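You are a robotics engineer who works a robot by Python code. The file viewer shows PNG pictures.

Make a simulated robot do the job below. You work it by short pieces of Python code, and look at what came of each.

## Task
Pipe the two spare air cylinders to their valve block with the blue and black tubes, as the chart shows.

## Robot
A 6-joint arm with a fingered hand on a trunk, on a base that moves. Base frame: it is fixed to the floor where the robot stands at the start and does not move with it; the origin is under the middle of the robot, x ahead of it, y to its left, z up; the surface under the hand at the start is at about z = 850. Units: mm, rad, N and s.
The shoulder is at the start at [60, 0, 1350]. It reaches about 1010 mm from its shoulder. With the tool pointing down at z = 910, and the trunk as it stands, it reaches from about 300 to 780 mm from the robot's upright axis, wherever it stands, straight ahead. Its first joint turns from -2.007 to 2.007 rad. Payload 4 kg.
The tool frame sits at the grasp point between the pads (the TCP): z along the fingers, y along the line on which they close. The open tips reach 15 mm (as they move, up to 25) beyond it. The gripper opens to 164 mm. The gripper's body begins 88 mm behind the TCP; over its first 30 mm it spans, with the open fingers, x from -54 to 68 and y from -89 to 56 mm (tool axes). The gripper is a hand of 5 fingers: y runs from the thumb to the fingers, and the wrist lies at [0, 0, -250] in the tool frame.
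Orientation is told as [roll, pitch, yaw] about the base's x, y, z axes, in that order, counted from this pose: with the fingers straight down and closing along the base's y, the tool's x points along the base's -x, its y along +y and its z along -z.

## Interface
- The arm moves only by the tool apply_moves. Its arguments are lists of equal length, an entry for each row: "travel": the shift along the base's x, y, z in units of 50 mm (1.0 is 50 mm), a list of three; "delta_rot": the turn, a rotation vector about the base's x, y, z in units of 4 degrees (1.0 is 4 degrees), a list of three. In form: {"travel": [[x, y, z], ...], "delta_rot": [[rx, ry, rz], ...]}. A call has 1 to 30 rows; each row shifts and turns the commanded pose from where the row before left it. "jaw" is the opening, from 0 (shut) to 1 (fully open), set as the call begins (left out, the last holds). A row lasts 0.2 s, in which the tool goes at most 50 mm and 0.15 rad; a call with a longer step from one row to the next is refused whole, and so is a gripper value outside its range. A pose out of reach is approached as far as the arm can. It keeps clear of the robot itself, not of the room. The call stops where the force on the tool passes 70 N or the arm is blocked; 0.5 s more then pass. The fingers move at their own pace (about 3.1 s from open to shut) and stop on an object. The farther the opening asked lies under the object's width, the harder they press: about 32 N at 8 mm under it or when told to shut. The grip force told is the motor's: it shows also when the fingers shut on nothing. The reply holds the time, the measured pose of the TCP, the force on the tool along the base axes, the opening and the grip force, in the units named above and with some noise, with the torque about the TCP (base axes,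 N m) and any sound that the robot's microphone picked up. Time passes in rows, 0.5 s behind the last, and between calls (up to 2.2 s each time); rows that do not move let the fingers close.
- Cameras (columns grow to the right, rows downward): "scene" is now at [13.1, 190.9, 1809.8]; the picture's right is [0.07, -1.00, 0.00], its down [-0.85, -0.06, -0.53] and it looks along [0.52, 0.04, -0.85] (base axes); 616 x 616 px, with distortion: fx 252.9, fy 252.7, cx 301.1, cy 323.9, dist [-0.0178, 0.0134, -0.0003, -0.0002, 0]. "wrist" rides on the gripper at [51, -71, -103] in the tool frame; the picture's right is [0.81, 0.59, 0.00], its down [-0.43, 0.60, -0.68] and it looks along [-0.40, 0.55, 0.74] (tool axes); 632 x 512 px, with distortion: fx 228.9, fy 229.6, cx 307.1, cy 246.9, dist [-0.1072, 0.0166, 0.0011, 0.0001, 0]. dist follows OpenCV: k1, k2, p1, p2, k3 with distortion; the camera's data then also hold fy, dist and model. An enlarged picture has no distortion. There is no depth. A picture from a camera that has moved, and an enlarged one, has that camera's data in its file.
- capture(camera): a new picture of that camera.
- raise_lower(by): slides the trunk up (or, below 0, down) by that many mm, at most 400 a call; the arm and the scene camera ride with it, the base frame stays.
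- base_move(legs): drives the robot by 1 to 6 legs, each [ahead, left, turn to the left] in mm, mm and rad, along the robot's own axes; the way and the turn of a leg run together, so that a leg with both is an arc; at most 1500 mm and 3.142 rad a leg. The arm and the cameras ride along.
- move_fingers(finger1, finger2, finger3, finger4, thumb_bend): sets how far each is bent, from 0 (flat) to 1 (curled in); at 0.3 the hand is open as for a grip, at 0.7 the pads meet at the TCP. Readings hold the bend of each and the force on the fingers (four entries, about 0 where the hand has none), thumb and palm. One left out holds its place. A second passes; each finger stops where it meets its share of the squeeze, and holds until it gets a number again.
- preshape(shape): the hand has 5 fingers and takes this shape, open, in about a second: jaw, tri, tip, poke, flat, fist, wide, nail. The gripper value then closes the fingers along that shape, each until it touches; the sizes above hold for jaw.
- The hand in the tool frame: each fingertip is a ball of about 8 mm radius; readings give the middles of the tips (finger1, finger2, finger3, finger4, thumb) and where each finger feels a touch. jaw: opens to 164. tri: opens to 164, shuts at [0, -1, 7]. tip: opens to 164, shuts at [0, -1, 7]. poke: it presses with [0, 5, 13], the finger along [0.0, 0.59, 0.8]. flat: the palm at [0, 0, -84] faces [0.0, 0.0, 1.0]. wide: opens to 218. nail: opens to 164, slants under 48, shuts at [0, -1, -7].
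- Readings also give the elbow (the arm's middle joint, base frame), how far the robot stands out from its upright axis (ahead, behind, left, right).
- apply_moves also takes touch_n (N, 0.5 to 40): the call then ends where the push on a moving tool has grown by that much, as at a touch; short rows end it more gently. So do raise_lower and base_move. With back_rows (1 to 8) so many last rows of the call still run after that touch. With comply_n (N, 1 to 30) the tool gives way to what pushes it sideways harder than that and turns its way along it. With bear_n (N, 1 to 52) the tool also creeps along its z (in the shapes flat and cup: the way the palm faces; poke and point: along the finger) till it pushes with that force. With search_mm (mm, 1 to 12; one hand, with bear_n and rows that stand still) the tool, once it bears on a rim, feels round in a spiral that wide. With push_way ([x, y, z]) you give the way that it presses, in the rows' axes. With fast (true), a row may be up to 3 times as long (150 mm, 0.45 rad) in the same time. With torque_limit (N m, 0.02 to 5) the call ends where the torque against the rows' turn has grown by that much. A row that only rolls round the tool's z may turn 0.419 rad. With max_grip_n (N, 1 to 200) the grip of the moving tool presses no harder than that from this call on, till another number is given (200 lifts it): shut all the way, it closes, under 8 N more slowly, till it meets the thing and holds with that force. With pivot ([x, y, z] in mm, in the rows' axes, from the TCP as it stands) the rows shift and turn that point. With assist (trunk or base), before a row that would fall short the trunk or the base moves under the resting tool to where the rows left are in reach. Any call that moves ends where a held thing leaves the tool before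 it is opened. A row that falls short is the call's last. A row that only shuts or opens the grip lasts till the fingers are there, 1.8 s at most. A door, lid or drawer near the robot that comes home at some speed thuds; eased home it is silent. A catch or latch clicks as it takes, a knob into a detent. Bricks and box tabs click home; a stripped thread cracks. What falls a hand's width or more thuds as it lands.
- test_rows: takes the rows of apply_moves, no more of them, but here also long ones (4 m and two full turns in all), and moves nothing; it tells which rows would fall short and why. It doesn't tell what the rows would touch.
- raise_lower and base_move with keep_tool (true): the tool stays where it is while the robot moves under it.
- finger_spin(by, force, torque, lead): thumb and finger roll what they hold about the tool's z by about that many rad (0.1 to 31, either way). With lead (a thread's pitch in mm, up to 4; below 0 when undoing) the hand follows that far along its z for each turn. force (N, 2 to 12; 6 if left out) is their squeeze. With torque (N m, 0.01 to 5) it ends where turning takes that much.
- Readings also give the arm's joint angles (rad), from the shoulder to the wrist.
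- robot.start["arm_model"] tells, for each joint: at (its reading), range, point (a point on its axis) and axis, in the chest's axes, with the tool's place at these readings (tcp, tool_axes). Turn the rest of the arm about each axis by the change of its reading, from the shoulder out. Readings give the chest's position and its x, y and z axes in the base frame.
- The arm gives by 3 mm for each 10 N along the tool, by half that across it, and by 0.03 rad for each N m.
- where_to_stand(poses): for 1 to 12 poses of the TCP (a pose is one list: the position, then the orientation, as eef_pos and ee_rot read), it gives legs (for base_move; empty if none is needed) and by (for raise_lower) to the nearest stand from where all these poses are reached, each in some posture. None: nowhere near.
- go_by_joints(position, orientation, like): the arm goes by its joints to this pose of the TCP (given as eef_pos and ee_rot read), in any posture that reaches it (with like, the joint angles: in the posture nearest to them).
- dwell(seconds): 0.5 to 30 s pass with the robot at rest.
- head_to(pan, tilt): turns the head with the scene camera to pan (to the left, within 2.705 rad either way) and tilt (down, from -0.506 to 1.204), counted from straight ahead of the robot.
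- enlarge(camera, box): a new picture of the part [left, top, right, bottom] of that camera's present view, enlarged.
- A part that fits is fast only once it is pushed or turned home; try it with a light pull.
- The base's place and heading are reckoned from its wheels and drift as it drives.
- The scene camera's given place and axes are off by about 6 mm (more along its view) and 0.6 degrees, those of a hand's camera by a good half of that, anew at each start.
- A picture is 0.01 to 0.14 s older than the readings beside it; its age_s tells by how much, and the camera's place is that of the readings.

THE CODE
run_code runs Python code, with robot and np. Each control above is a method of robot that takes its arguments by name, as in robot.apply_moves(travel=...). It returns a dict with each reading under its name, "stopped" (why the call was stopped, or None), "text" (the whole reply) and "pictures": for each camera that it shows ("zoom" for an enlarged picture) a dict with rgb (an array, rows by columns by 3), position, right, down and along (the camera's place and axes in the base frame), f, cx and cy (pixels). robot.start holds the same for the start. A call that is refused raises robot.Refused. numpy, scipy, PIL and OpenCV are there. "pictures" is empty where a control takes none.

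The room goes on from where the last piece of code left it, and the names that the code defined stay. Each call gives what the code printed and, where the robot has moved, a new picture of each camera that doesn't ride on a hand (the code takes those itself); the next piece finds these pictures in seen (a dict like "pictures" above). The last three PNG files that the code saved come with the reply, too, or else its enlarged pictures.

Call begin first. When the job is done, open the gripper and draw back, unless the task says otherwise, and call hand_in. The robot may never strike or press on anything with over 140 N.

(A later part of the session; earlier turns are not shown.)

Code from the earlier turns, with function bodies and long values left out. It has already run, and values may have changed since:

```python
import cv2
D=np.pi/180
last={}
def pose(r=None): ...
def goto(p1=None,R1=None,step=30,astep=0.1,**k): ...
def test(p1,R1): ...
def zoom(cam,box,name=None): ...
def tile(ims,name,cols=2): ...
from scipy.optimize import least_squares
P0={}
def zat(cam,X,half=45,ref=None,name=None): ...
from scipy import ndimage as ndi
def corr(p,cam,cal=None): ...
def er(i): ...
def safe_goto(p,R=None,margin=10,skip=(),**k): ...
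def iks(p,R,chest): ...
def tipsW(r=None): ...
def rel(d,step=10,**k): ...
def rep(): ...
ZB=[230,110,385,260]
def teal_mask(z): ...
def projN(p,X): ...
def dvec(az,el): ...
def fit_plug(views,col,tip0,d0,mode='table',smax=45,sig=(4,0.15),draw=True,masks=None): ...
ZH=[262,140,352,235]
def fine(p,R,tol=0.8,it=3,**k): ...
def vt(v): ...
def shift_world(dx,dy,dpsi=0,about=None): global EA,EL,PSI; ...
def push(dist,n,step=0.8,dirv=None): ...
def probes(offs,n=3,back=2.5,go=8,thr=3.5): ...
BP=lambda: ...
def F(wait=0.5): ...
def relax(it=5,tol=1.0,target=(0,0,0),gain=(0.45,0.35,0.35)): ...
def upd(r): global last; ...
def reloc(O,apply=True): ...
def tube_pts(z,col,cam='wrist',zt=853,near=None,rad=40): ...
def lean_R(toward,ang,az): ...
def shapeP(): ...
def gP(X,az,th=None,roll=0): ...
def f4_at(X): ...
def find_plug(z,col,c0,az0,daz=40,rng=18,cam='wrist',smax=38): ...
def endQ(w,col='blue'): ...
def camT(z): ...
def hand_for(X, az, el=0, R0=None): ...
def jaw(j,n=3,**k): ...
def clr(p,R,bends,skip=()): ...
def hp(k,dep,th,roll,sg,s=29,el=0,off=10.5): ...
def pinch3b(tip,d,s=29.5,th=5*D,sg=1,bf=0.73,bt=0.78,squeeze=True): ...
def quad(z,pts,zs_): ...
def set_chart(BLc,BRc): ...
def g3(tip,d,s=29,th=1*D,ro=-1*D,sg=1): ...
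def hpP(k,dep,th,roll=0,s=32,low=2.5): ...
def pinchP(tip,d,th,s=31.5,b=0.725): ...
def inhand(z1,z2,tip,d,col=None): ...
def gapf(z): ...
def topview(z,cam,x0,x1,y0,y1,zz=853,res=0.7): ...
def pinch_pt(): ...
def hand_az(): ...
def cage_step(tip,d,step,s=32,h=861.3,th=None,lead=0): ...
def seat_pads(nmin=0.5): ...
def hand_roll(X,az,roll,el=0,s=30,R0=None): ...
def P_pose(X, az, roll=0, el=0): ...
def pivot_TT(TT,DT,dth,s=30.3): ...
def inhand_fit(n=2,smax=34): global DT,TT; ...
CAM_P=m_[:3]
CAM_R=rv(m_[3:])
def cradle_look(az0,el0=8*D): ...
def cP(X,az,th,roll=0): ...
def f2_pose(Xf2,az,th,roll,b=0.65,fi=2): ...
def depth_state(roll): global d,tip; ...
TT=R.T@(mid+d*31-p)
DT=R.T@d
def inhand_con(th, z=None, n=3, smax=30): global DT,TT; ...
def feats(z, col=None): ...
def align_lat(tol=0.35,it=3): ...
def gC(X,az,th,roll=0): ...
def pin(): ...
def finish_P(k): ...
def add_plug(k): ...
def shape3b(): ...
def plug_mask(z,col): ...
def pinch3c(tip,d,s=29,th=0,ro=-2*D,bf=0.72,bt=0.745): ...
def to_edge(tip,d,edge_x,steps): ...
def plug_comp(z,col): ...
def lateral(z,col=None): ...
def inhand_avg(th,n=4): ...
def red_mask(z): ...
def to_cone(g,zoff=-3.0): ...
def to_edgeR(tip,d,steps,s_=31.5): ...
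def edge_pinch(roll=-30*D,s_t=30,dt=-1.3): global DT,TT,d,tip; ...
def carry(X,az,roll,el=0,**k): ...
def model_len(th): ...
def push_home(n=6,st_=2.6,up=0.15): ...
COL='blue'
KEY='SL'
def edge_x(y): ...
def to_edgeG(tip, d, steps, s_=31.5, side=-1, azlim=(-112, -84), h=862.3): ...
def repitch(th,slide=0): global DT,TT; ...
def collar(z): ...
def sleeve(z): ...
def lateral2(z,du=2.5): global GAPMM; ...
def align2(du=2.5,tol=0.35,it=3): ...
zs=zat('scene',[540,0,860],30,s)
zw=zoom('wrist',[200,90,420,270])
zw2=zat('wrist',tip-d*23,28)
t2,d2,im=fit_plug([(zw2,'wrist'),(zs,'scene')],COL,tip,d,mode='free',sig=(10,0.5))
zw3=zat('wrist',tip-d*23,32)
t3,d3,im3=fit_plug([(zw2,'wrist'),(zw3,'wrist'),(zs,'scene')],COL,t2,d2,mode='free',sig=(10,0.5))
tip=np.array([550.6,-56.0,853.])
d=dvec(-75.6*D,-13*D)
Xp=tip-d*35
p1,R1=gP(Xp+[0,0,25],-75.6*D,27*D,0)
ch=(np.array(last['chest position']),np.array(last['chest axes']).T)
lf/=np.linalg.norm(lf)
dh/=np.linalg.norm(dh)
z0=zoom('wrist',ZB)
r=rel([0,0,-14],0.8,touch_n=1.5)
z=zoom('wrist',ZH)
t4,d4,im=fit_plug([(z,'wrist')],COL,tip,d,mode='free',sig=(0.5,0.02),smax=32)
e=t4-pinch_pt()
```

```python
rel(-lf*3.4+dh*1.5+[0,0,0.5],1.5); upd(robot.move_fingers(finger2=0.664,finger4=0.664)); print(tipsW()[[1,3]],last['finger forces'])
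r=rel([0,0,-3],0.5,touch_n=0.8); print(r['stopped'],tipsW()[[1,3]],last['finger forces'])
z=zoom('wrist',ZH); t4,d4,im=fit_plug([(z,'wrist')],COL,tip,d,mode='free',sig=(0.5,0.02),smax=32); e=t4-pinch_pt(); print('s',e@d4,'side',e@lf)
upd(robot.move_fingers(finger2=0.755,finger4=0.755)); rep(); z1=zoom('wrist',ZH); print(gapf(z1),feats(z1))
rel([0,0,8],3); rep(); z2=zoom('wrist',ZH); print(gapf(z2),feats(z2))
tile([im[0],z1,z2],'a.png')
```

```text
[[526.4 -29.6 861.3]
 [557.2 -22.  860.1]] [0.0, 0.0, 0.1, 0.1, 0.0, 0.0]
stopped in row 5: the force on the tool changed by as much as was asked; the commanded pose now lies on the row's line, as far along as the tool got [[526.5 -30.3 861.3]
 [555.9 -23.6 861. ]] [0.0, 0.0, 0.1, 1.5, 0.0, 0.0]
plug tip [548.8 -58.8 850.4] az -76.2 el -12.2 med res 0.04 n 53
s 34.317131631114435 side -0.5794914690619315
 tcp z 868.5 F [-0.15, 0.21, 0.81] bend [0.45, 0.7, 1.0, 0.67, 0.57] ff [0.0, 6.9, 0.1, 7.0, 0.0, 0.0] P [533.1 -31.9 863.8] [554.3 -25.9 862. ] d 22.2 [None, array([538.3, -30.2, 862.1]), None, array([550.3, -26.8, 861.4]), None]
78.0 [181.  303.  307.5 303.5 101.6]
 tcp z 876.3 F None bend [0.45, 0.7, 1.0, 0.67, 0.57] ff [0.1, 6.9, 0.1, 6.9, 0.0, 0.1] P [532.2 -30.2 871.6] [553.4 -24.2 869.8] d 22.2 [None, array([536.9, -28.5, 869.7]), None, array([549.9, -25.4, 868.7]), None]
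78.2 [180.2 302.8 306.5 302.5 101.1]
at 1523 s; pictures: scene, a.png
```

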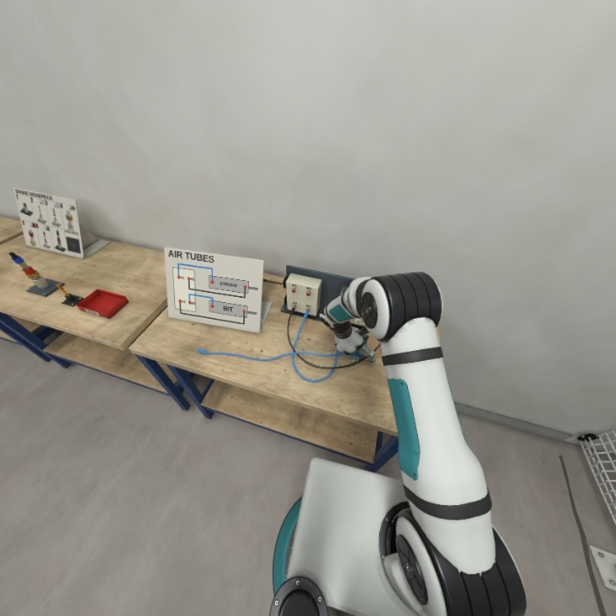

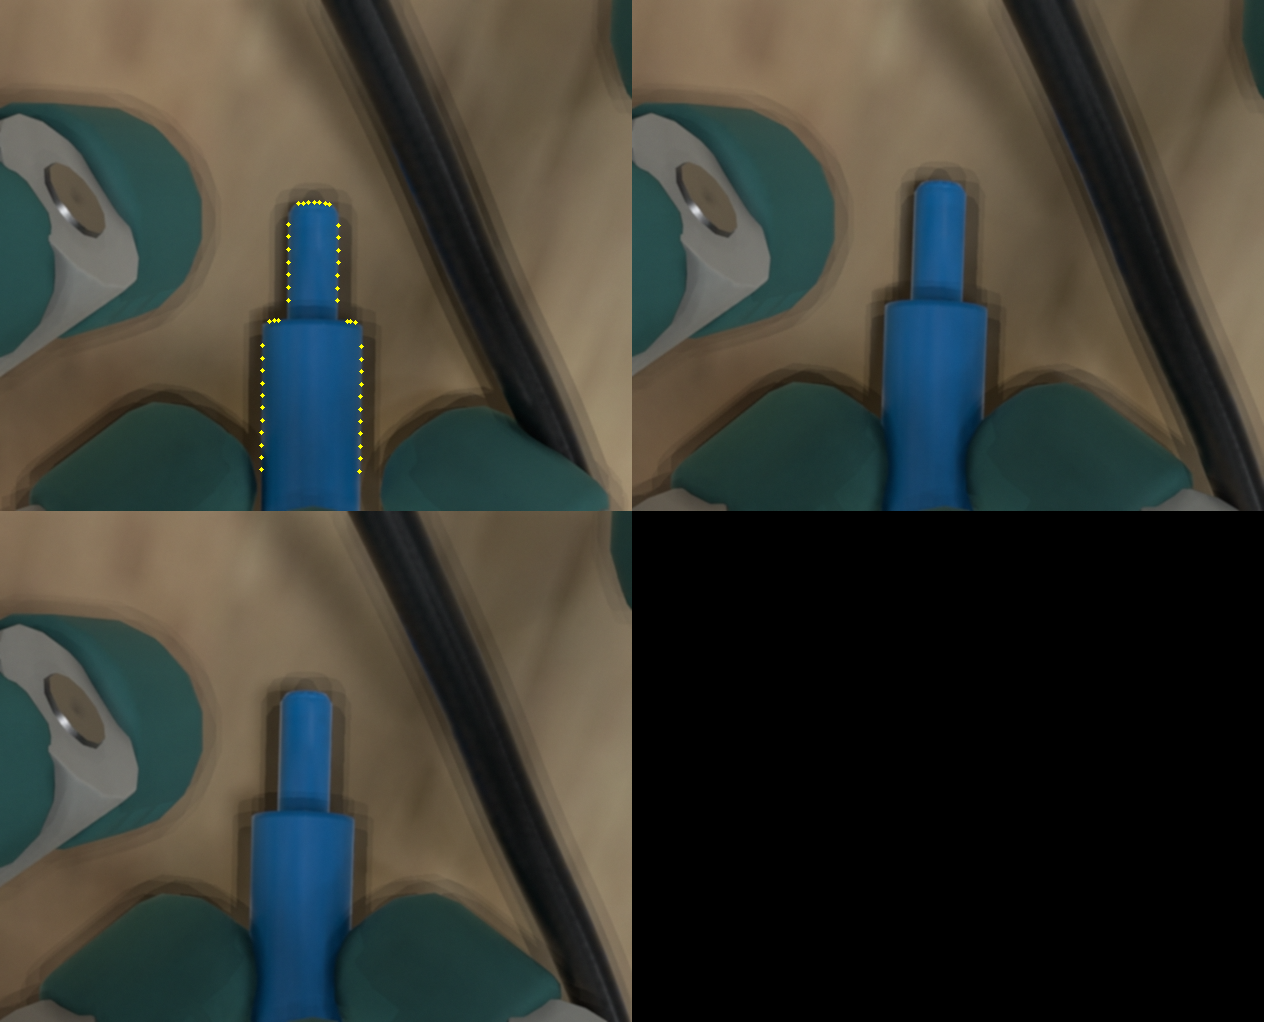

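```python
def model_len(z,th,s):
    c=corr(z,'wrist'); cp,A=camT(z); Rn=A@CAM_R.T; pn=cp-Rn@CAM_P
    mid=np.mean([last['touch'][1],last['touch'][3]],0); Fw=-er(3); dd=Fw*np.cos(th)+np.array([0,0,np.sin(th)]); up=Fw*np.sin(th)-np.array([0,0,np.cos(th)])
    t=mid+dd*s; P=np.array([t+up*2.4,t-dd*14+up*4.2]); uv=projN(c,pn+P@Rn.T); return uv[:,1]
def pitch_of(z):
    ft=feats(z); s=least_squares(lambda x:model_len(z,x[0],x[1])-ft[:2],[38*D,32],x_scale=[.05,1]); return s.x[0]/D,s.x[1]
def stopd():
    T=np.array(last['fingertips'],float); out=[]
    for i in (0,4):
        e=T[i]-TT; a=e@DT; out.append((round(float(np.linalg.norm(e-DT*a)),1),round(float(-a),1)))
    return out
rel([0,0,26],6); z=zoom('wrist',ZH); th,s_=pitch_of(z); print(gapf(z),feats(z),th,s_)
im=inhand_con(th*D,z); ims=[im]
upd(robot.move_fingers(finger1=0.62,thumb_bend=0.62)); z=zoom('wrist',ZH); print(last['bend'],last['finger forces'],stopd(),last['fingertips']); ims.append(z)
tile(ims,'a.png')
```

```text
78.0 [178.8 303.5 306.5 302.5 100.5] 36.95249172441224 33.57713938177725
in hand: s 33.7 side -0.3 yaw -1.8 mid [-2.9 -0.4  6.7] res 1.37 px
[0.58, 0.7, 1.0, 0.67, 0.62] [0.0, 6.8, 0.0, 7.0, 0.1, 0.0] [(25.2, 10.5), (18.1, 18.1)] [[30.1, -10.0, 8.0], [7.3, 6.3, 4.9], [12.0, -17.0, -47.4], [-11.4, -5.6, 6.2], [-0.1, -23.9, 5.7]]
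at 1525 s; pictures: scene, a.png
```

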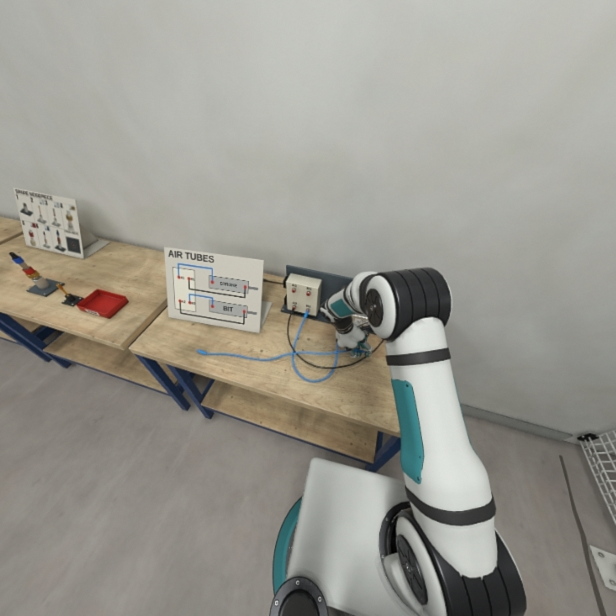

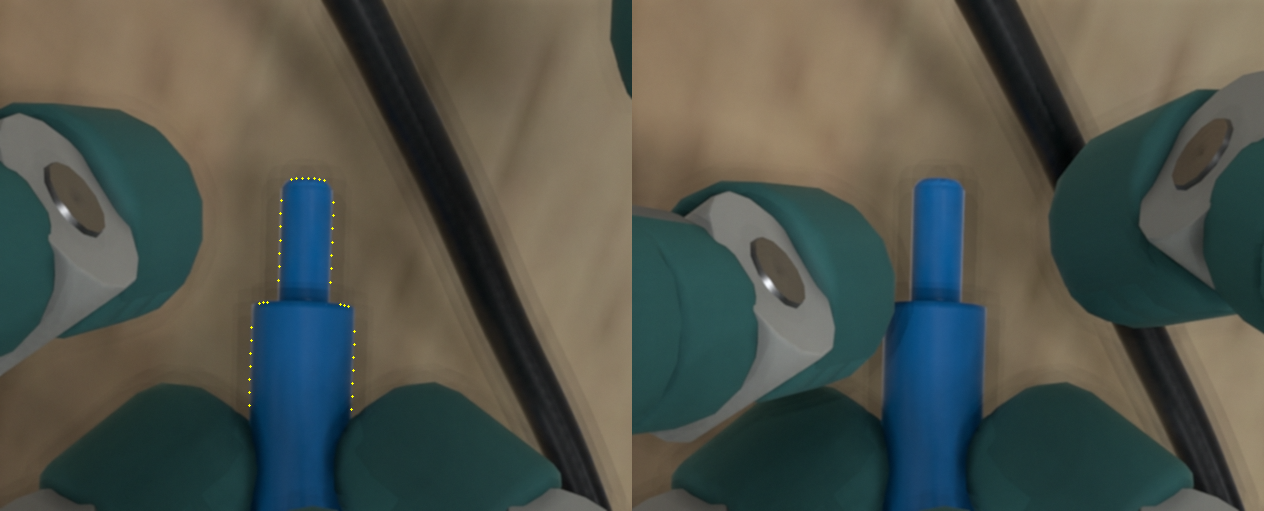

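```python
ims=[]
for b1,b5 in ((0.645,0.635),(0.662,0.648)):
    upd(robot.move_fingers(finger1=b1,thumb_bend=b5)); z=zoom('wrist',ZH); print(last['bend'],last['finger forces'],stopd(),last['fingertips'],last.get('touch')); ims.append(z)
    if max(last['finger forces'][0],last['finger forces'][4])>0.25: break
tile(ims,'a.png')
```

```text
[0.64, 0.7, 1.0, 0.67, 0.63] [0.0, 6.8, 0.0, 6.9, 0.0, 0.0] [(17.5, 18.4), (16.5, 18.2)] [[19.8, -6.0, 7.5], [7.3, 6.3, 4.9], [12.0, -17.0, -47.4], [-11.4, -5.6, 6.2], [0.5, -22.6, 6.4]] [None, [1.9, 3.4, 6.3], None, [-8.3, -3.7, 7.2], None]
[0.65, 0.7, 1.0, 0.67, 0.64] [0.0, 7.2, 0.1, 6.8, 0.0, 0.1] [(15.0, 21.3), (16.1, 20.1)] [[16.2, -4.9, 6.7], [7.3, 6.3, 4.9], [12.0, -17.0, -47.4], [-11.4, -5.6, 6.2], [-0.1, -21.0, 5.3]] [None, [2.3, 2.0, 5.3], None, [-7.2, -2.7, 7.1], None]
at 1527 s; pictures: scene, a.png
```

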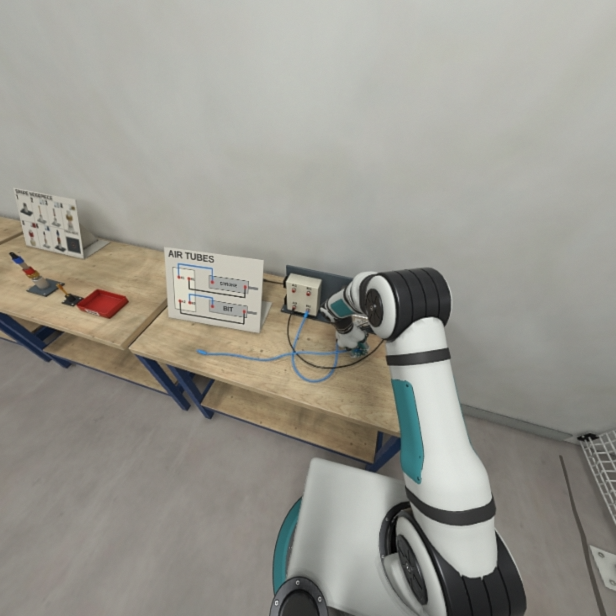

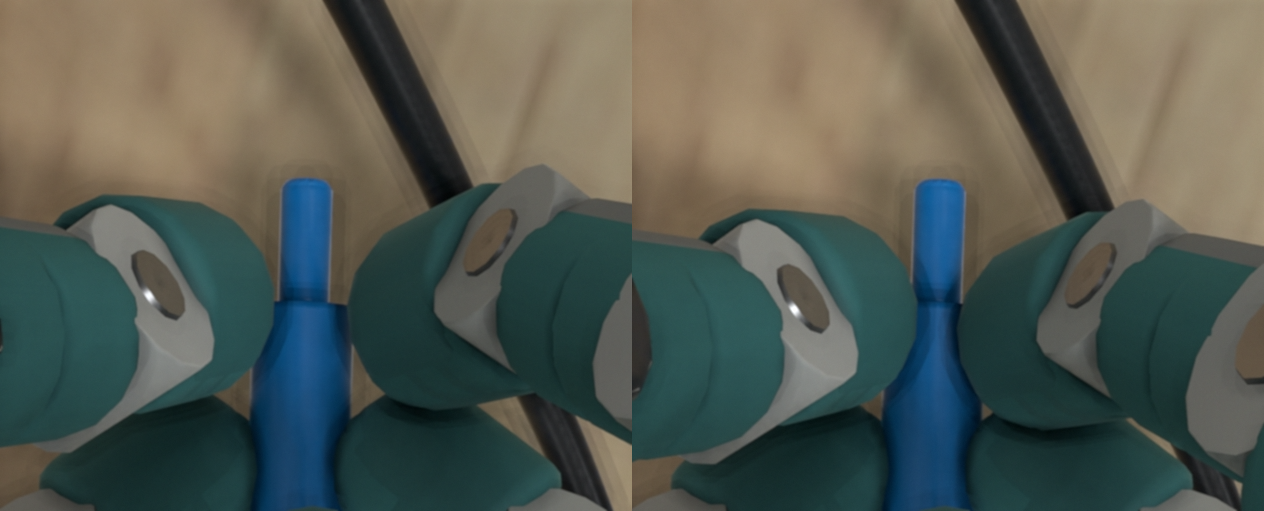

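```python
ims=[]; b1,b5=0.662,0.648
for i in range(4):
    ff=last['finger forces']; k={}
    if ff[0]<0.2 and i>0: b1+=0.007; k['finger1']=b1
    if ff[4]<0.2: b5+=0.009; k['thumb_bend']=b5
    if not k: break
    upd(robot.move_fingers(**k)); z=zoom('wrist',ZH); print(b1,b5,last['bend'],last['finger forces'],stopd(),last['fingertips']); ims.append(z)
    if min(s[0] for s in stopd())<13.3: break
tile(ims,'a.png')
```

```text
0.662 0.657 [0.65, 0.7, 1.0, 0.67, 0.65] [0.1, 7.3, 0.0, 6.9, 0.1, 0.0] [(15.0, 21.3), (13.2, 21.7)] [[16.2, -4.9, 6.7], [7.3, 6.3, 4.9], [12.0, -17.0, -47.4], [-11.4, -5.6, 6.2], [-0.7, -17.9, 6.4]]
at 1528 s; pictures: scene, a.png
```

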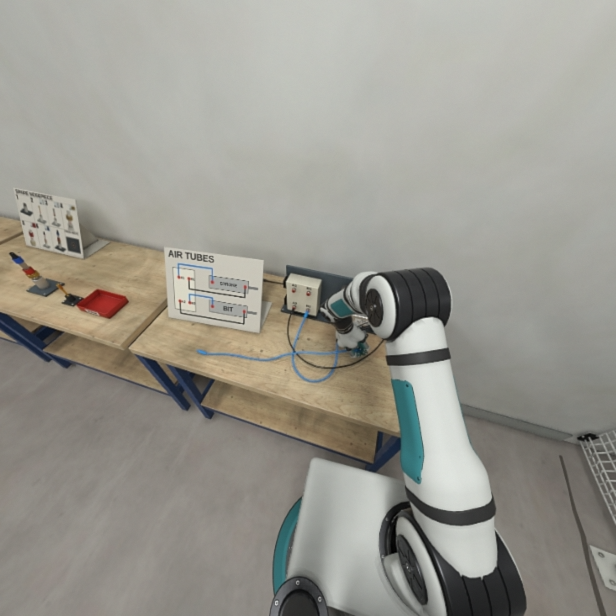

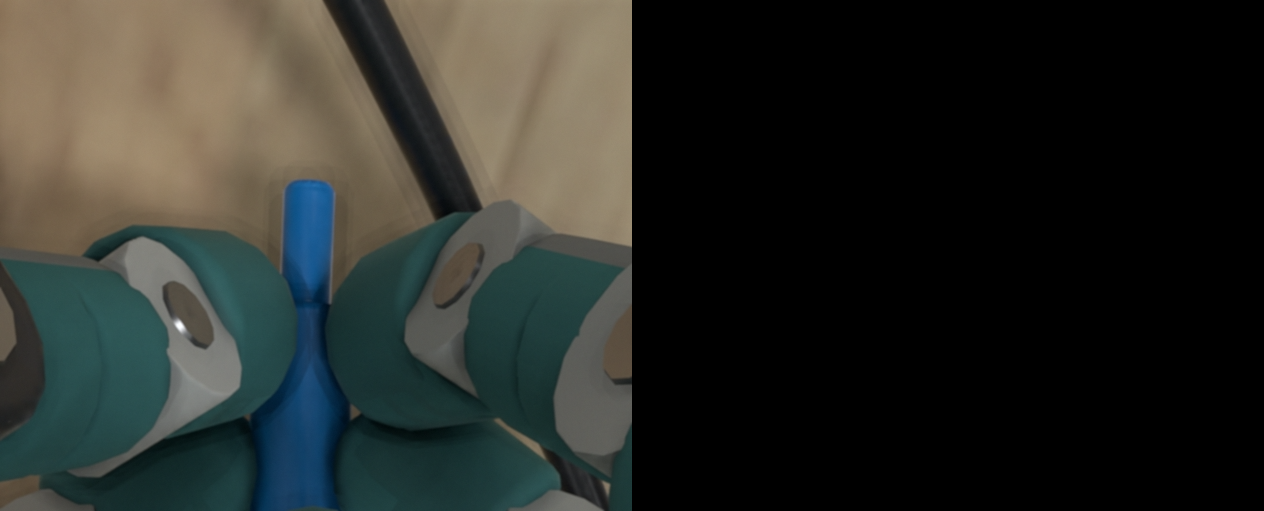

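```python
def gap2(z):
    t=teal_mask(z); ws=[(~t[v,230:400]).sum() for v in range(445,503)]; return round(float(np.sort(ws)[:12].mean()),1)
def tipf(z):
    m=plug_mask(z,COL); m[:,:250]=False; m[:,360:]=False; m[265:]=False; lab,n=ndi.label(m)
    if n==0: return None
    k=1+np.argmax(ndi.sum(m,lab,range(1,n+1))); m=lab==k; top=np.nonzero(m.any(1))[0].min()
    return np.round([top,np.mean([np.nonzero(m[v])[0].mean() for v in range(top+12,top+45)]),m[top+12:top+45].sum(1).mean()],1)
def carry(X,az,roll,el=0,**k):
    r=safe_goto(*P_pose(X,az,roll,el),**k); z=zoom('wrist',ZH); ims.append(cv2.resize(z['rgb'],None,fx=0.7,fy=0.7))
    globals()['G2']=gap2(z); print('gap',G2,'tip',tipf(z),'ff',last['finger forces'],'q',np.round(last['joint angles'],2),'t',last['clock'])
    return r is not None and min(last['finger forces'][1],last['finger forces'][3])>3
upd(robot.move_fingers(finger1=0.667)); z=zoom('wrist',ZH); g0=gap2(z); print(g0,tipf(z),last['finger forces'],stopd())
ims=[]
ok=carry([555,-55,930],-62*D,0,el=-3*D,margin=5) and G2>g0-4
ok=ok and carry([580,-10,980],-35*D,0,margin=5) and G2>g0-4
ok=ok and carry(P0['SL']-EA*25-EL*14,PSI,0,margin=5)
tile(ims,'a.png',3)
```

```text
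77.0 [180.  308.3  49.3] [0.1, 7.2, 0.0, 7.0, 0.1, 0.1] [(15.0, 21.3), (13.2, 21.7)]
gap 77.9 tip [180.  310.8  49.8] ff [0.1, 7.2, 0.1, 6.8, 0.2, 0.0] q [-0.5  0.7  0.   1.8 -0.8  0.8 -1.6] t 1530.1
gap 75.5 tip [179.  313.4  50.8] ff [0.0, 7.0, 0.1, 6.8, 0.1, 0.1] q [-0.5  0.6  0.   1.9 -1.1  0.7 -1.8] t 1532.1
gap 75.0 tip [179.  316.5  51.8] ff [0.0, 7.0, 0.0, 6.8, 0.3, 0.0] q [-0.5  0.5  0.   1.9 -1.1  0.3 -2.3] t 1534.2
at 1534 s; pictures: scene, a.png
```

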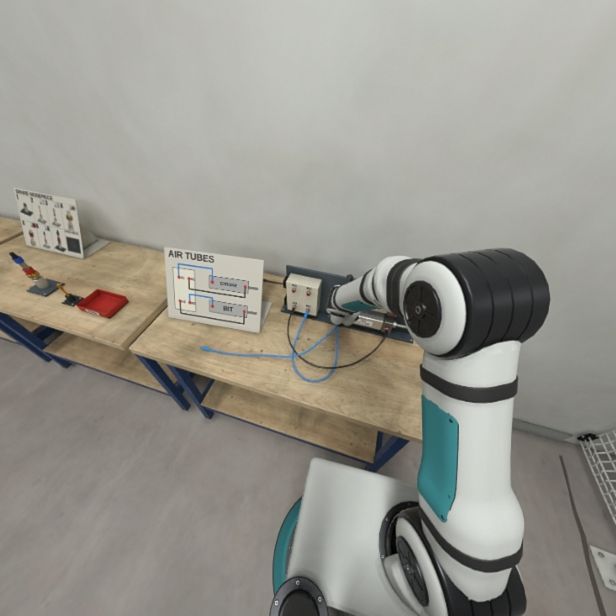

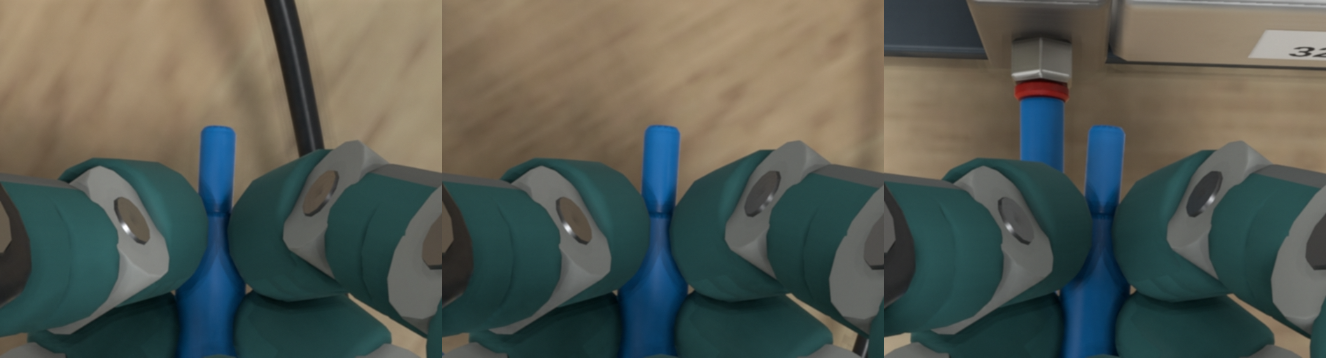

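```python
z=zoom('wrist',ZH); tf=tipf(z); print(gap2(z),tf,last['clock']); ims=[z]
ut=tf[1]; Fw=-er(3); Lf=np.cross([0,0,-1.],Fw)
repitch(33*D,0); TT=TT-Lf*(ut-306.5)/8.5; DT=DT-Lf*(ut-306.5)/8.5/30; DT/=np.linalg.norm(DT)
def align3(ut,tol=0.35,it=3):
    for i in range(it):
        z=zoom('wrist',ZH); uc,vc,wc=collar(z); e=(uc-ut)/8.4; print('  collar',uc,vc,wc,'right by %.2f'%e,'gap',gap2(z),last['finger forces'])
        if abs(e)<tol or abs(e)>5: break
        rel(-EL*e)
    return z
if gap2(z)>68:
    p1,R1=P_pose(P0[KEY]-EA*3.5+[0,0,-0.5],PSI); print(clr(p1,R1,last['bend'])); goto(p1,R1,step=8,astep=0.05)
    z=align3(ut); ims.append(z); p,R=pose(); print(BP()@(p+R@TT-P0[KEY]))
tile(ims,'a.png')
```

```text
73.0 [179.  318.6  52.2] 1534.2
s 34.2
(15.8, 'fitSL', 'f1.2')
  collar 319.47058823529414 107.0 130 right by 0.10 gap 73.0 [0.0, 6.9, 0.1, 6.7, 0.4, 0.0]
[-3.9 -0.9 -1.5]
at 1537 s; pictures: scene, a.png
```

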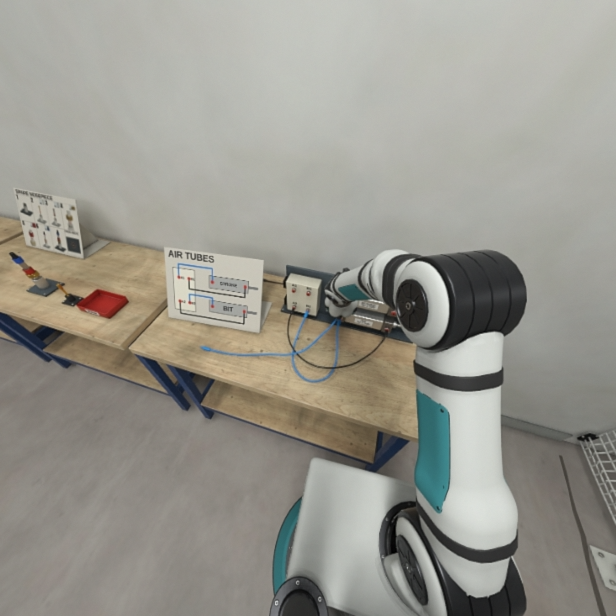

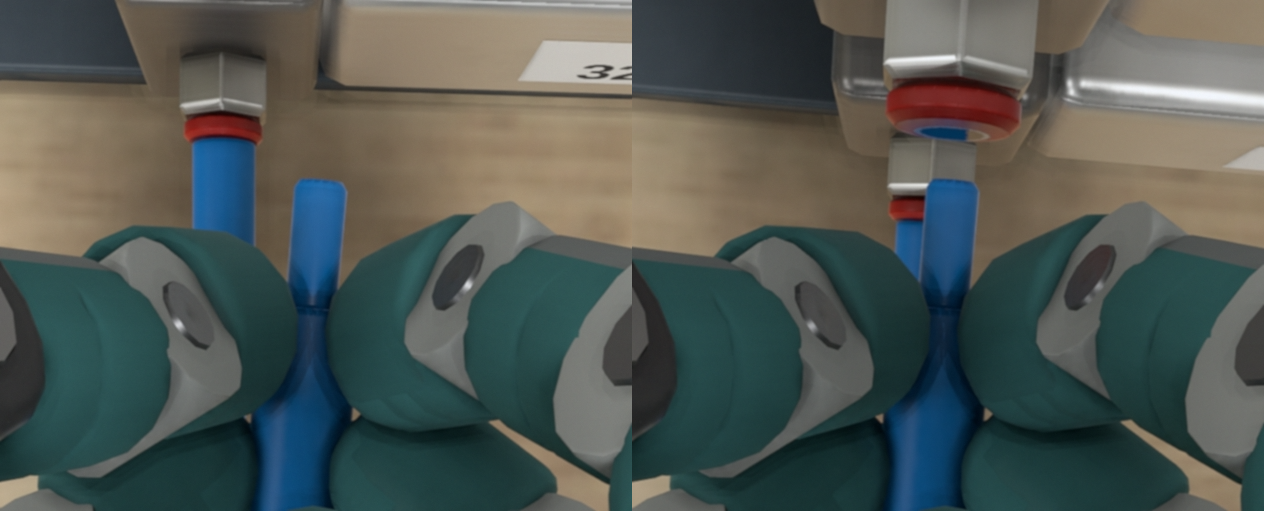

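```python
rel(EA*3.6+[0,0,-0.7],2); z=zoom('wrist',ZH); uc,vc,wc=collar(z); print(uc,vc,wc,gap2(z)); e=(uc-320.5)/8.4
if abs(e)>0.4: rel(-EL*e)
r=push(9,2.5,0.7); z2=zoom('wrist',ZH); print(collar(z2),gap2(z2),last['finger forces'])
tile([z,z2],'a.png')
```

```text
323.5 143.5 130 72.2
push: tip [ 6.2  0.7 -0.5] F [-0.5  0.5  0.6] ff [0.5, 7.2, 0.0, 6.9, 0.5, 0.0] stopped in row 11: the force on the tool []
(np.float64(320.3333333333333), np.float64(193.0), np.int64(126)) 72.0 [0.5, 7.2, 0.0, 6.9, 0.5, 0.0]
at 1540 s; pictures: scene, a.png
```

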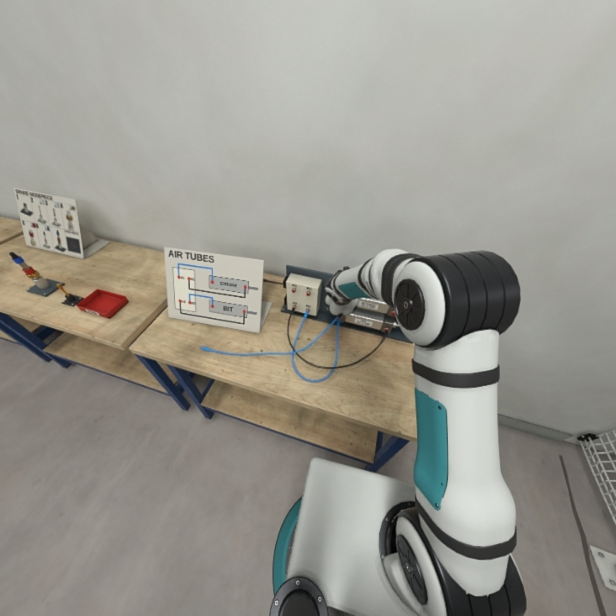

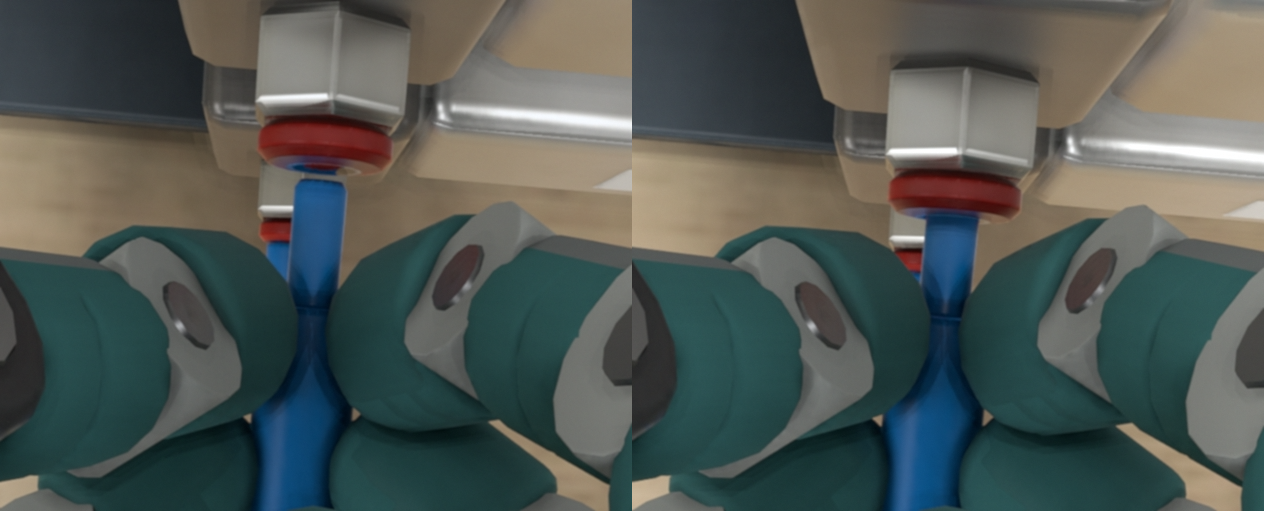

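```python
def shoulder(z):
    im=np.asarray(z['rgb']).astype(float); pr=im[285:345,306:318,2].mean(1); return 285+int(np.argmin(ndi.gaussian_filter1d(pr,1)))
ims=[]
for i in range(4):
    r=push(3.6,6,0.6,dirv=EA+np.array([0,0,0.1])); z2=zoom('wrist',ZH); uc,vc,wc=collar(z2); g=(shoulder(z2)-vc)/8.6-3.2; f=F(); print(f,'gap',gap2(z2),'shoulder to face %.1f'%g,shoulder(z2)); ims.append(z2)
    if g<7.4 or f[0]<-7.5: break
tile(ims,'a.png')
```

```text
push: tip [6.8 0.9 0.5] F [-4.7  0.5  0.1] ff [0.2, 7.7, 0.0, 7.3, 0.3, 0.1]  []
[-4.5 -0.1 -0.2] gap 71.5 shoulder to face 10.2 326
push: tip [10.2  0.4 -0.2] F [-7.5 -0.   0.1] ff [0.0, 8.2, 0.0, 7.8, 0.1, 0.0]  []
[-7.1 -0.  -0.3] gap 70.4 shoulder to face 9.9 344
push: tip [12.5  1.5  0.8] F [-10.6  -1.2   0.5] ff [0.1, 9.4, 0.0, 7.9, 0.1, 0.1]  []
[-10.6  -0.5   0.1] gap 70.7 shoulder to face 7.7 344
at 1546 s; pictures: scene, a.png
```

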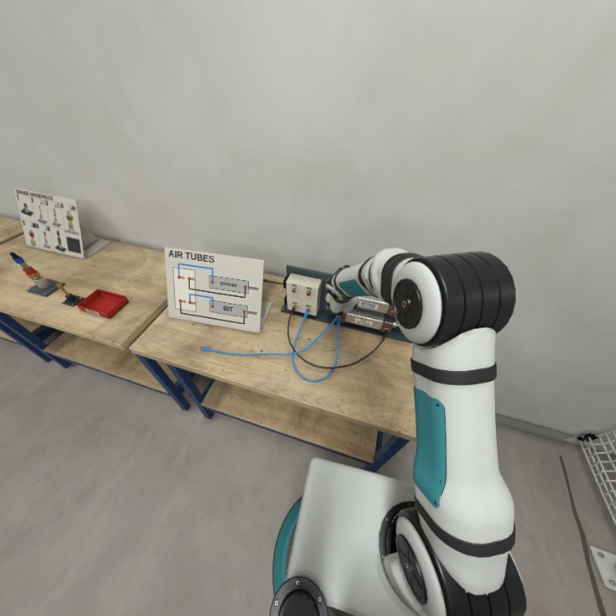

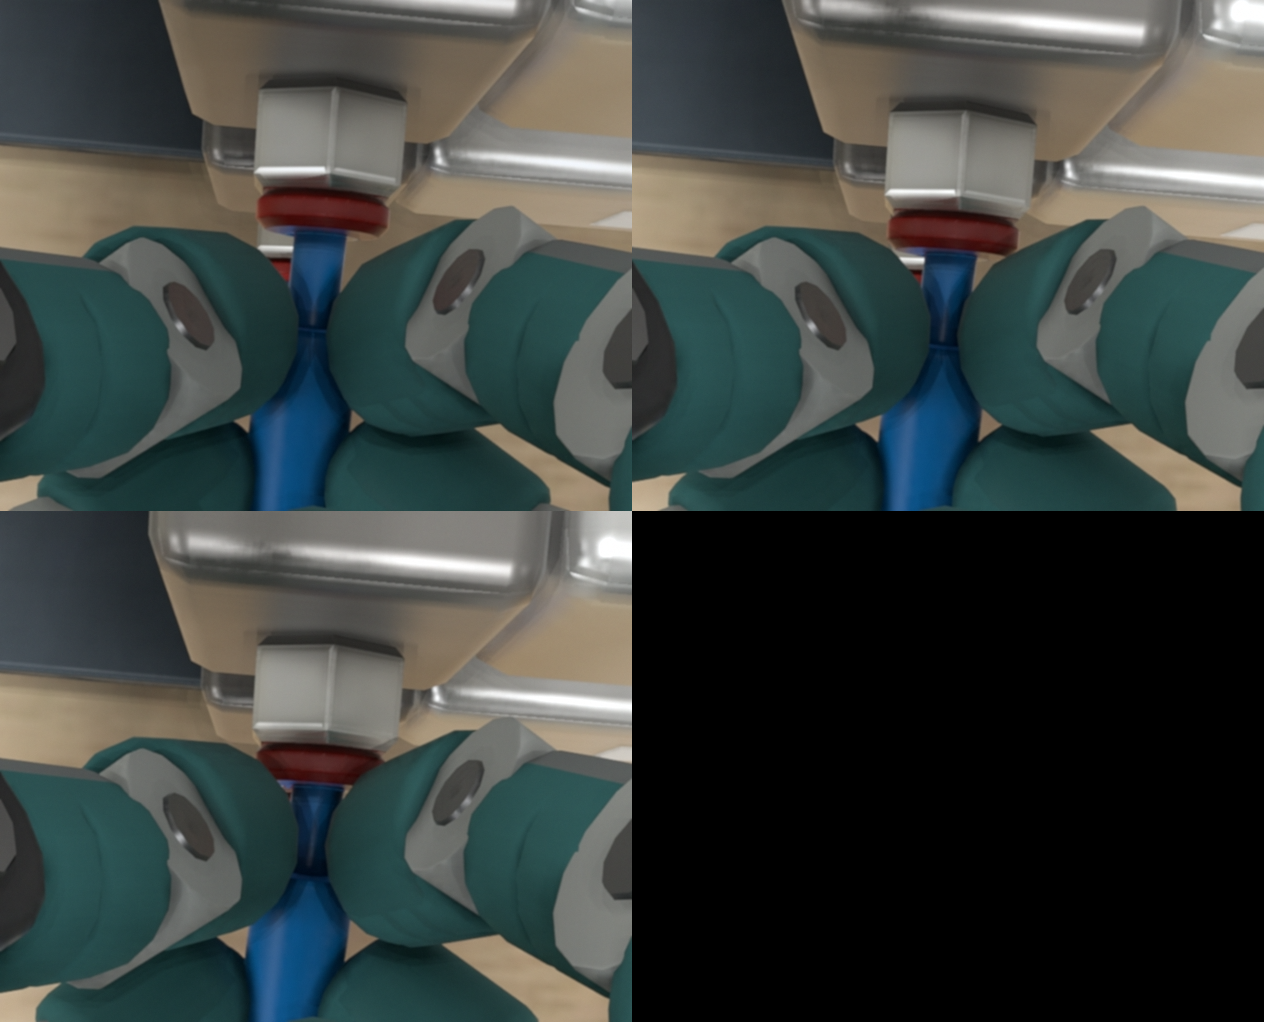

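```python
print(np.mean([pin() for i in range(1)],0))
rel(-EA*3.5,1.2); print(F(),pin(),last['finger forces'])
ims=[zoom('wrist',ZH)]
for i in range(3):
    rel([0,0,1.3],1.3); f=F(); print(f,pin(),last['finger forces'],last['wrist_torque'])
    if f[2]<-1.2: break
ims.append(zoom('wrist',ZH))
s=robot.capture(camera='scene')['pictures']['scene']; ims.append(zat('scene',P0['SL']-EA*30,22,s))
tile(ims,'a.png')
```

```text
[-25.8   2.1  -3. ]
[-6.2 -1.1 -0.8] [-26.3   0.6  -3.5] [0.0, 7.8, 0.0, 6.6, 0.1, 0.0]
[-5.3 -0.5 -0.9] [-26.9   0.8  -1.2] [0.0, 7.2, 0.1, 6.5, 0.1, 0.0] [-0.02, 0.07, 0.02]
[-5.3 -0.  -0.8] [-25.7   3.1   1.2] [0.0, 6.7, 0.1, 6.7, 0.0, 0.0] [0.0, 0.06, -0.01]
[-5.7 -0.2 -1.1] [-26.4   2.8   0.6] [0.0, 6.9, 0.0, 6.7, 0.1, 0.1] [0.0, 0.03, -0.02]
at 1551 s; pictures: scene, a.png
```

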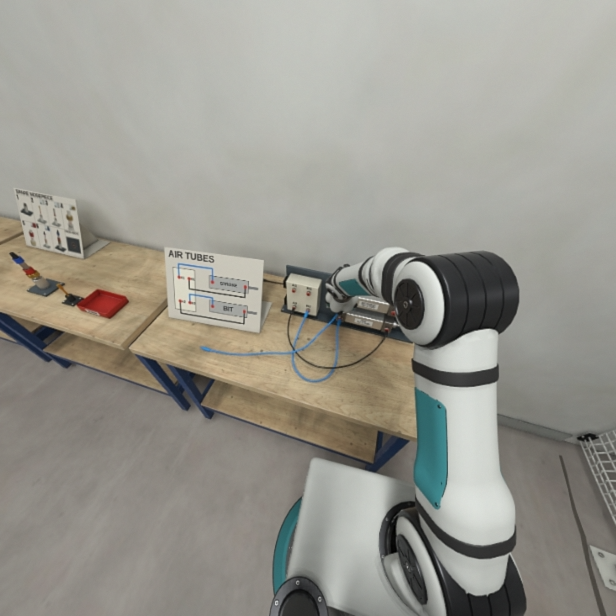

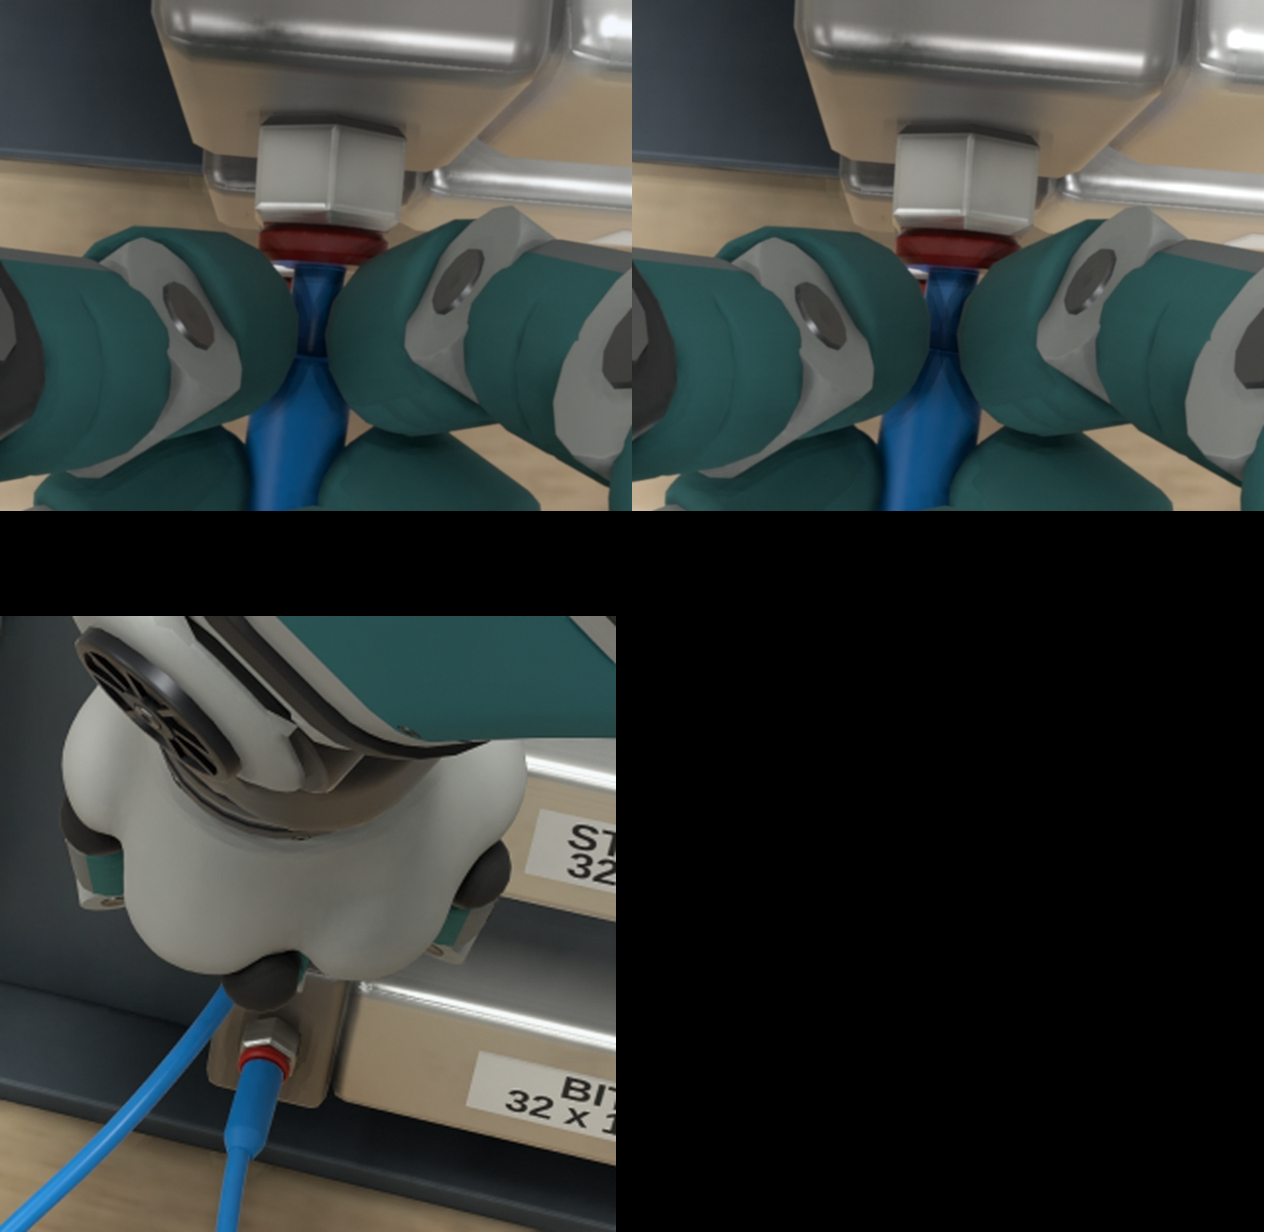

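```python
rel(-EL*2.0,1); print(F(),pin())
ims=[]
for i in range(3):
    r=push(2.6,5,0.6,dirv=EA+np.array([0,0,0.1])); z2=zoom('wrist',ZH); f=F(); print(f,'gap',gap2(z2),pin()); ims.append(z2)
    if f[0]<-9: break
tile(ims,'a.png')
```

```text
[-6.1  0.5 -1.3] [-24.7   0.6   2.6]
push: tip [13.4  0.2  4.7] F [-6.7  0.5 -1.2] ff [0.1, 6.4, 0.0, 6.8, 0.8, 0.1]  []
[-6.2 -0.1 -0.9] gap 68.8 [-23.4   1.6   1.7]
push: tip [13.  -0.4  4.5] F [-9.8  0.2 -0.1] ff [0.6, 6.8, 0.0, 7.3, 2.9, 0.0]  []
[-9.8  0.5  0.1] gap 66.9 [-23.3   0.1   1.4]
at 1556 s; pictures: scene, a.png
```

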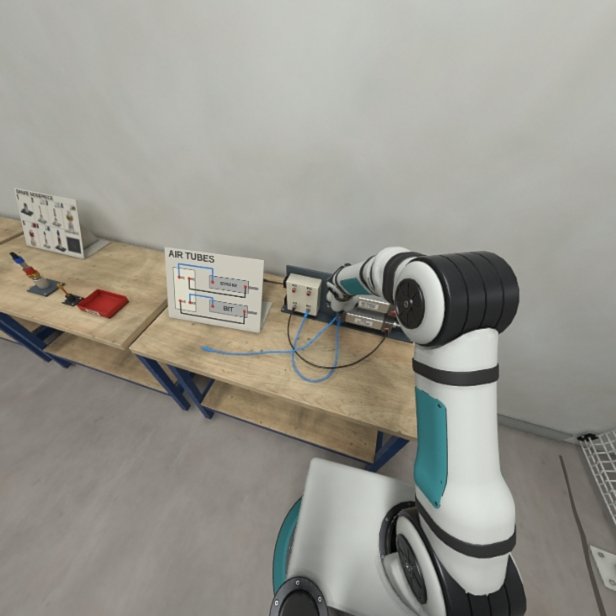

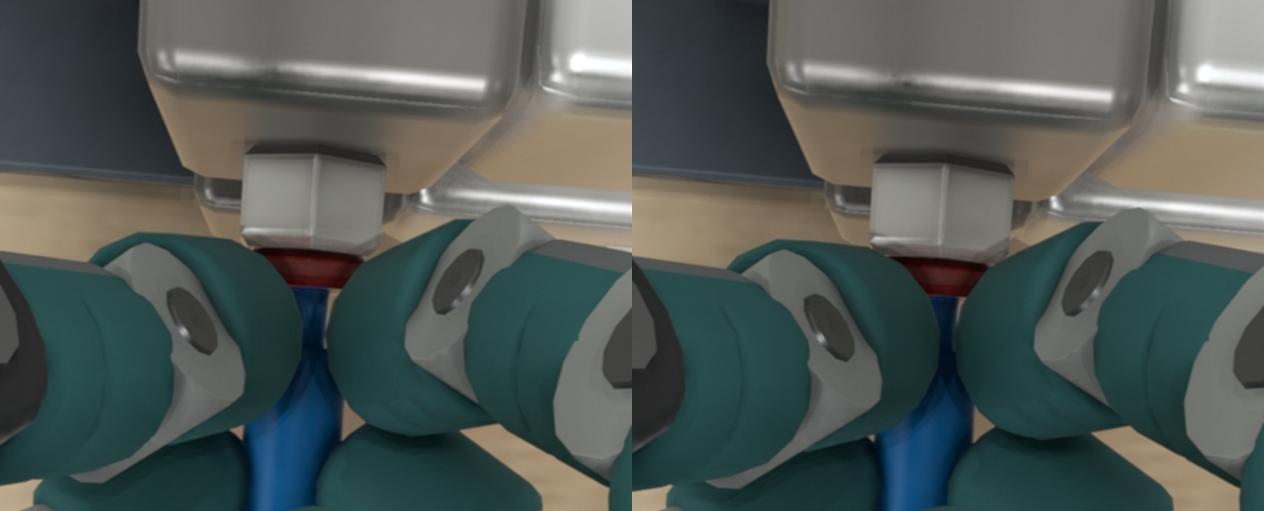

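```python
rel(-EA*4.0+[0,0,-0.9],1.4); print(F(),pin(),last['finger forces'])
upd(robot.move_fingers(finger1=0.585,thumb_bend=0.585)); z=zoom('wrist',ZH); print(F(),pin(),last['finger forces'],gap2(z)); lateral(z); ims=[z]
for i in range(2):
    r=push(3.0,5,0.6,dirv=EA+np.array([0,0,0.05])); z2=zoom('wrist',ZH); f=F(); print(f,'gap',gap2(z2),pin()); lateral(z2); ims.append(z2)
    if f[0]<-7.5 or GAPMM<5: break
tile(ims,'a.png')
```

```text
[-3.3  0.1 -0.4] [-22.2   0.4   1.4] [0.0, 5.6, 0.0, 6.5, 4.2, 0.0]
[-2.5 -0.4 -1.2] [-22.2   0.4   2.5] [0.1, 6.3, 0.0, 6.7, 0.0, 0.0] 67.4
collar u 305.2 v 270.0 w 119 | tip u 296.9 v 290 slope 0.5 sleeve w 99.0  shoulder to face 5.3 mm
push: tip [15.2 -0.3  4.8] F [-6.8 -0.2 -1. ] ff [0.0, 7.4, 0.1, 7.5, 0.0, 0.0]  []
[-6.1 -0.2 -0.3] gap 66.1 [-21.8   0.3   1.8]
collar u 305.7 v 282.5 w 120 | tip u 294.3 v 302 slope -1.2 sleeve w 99.0  shoulder to face 5.3 mm
push: tip [15.8 -0.7  4.7] F [-9.5  0.8 -0.1] ff [0.6, 7.4, 0.0, 8.3, 0.1, 0.0]  []
[-9.6  0.  -0.3] gap 65.0 [-22.2   0.1   1.2]
collar u 299.8 v 295.5 w 119 | tip u 287.5 v 315 slope -4.3 sleeve w 98.0  shoulder to face 5.1 mm
at 1563 s; pictures: scene, a.png
```

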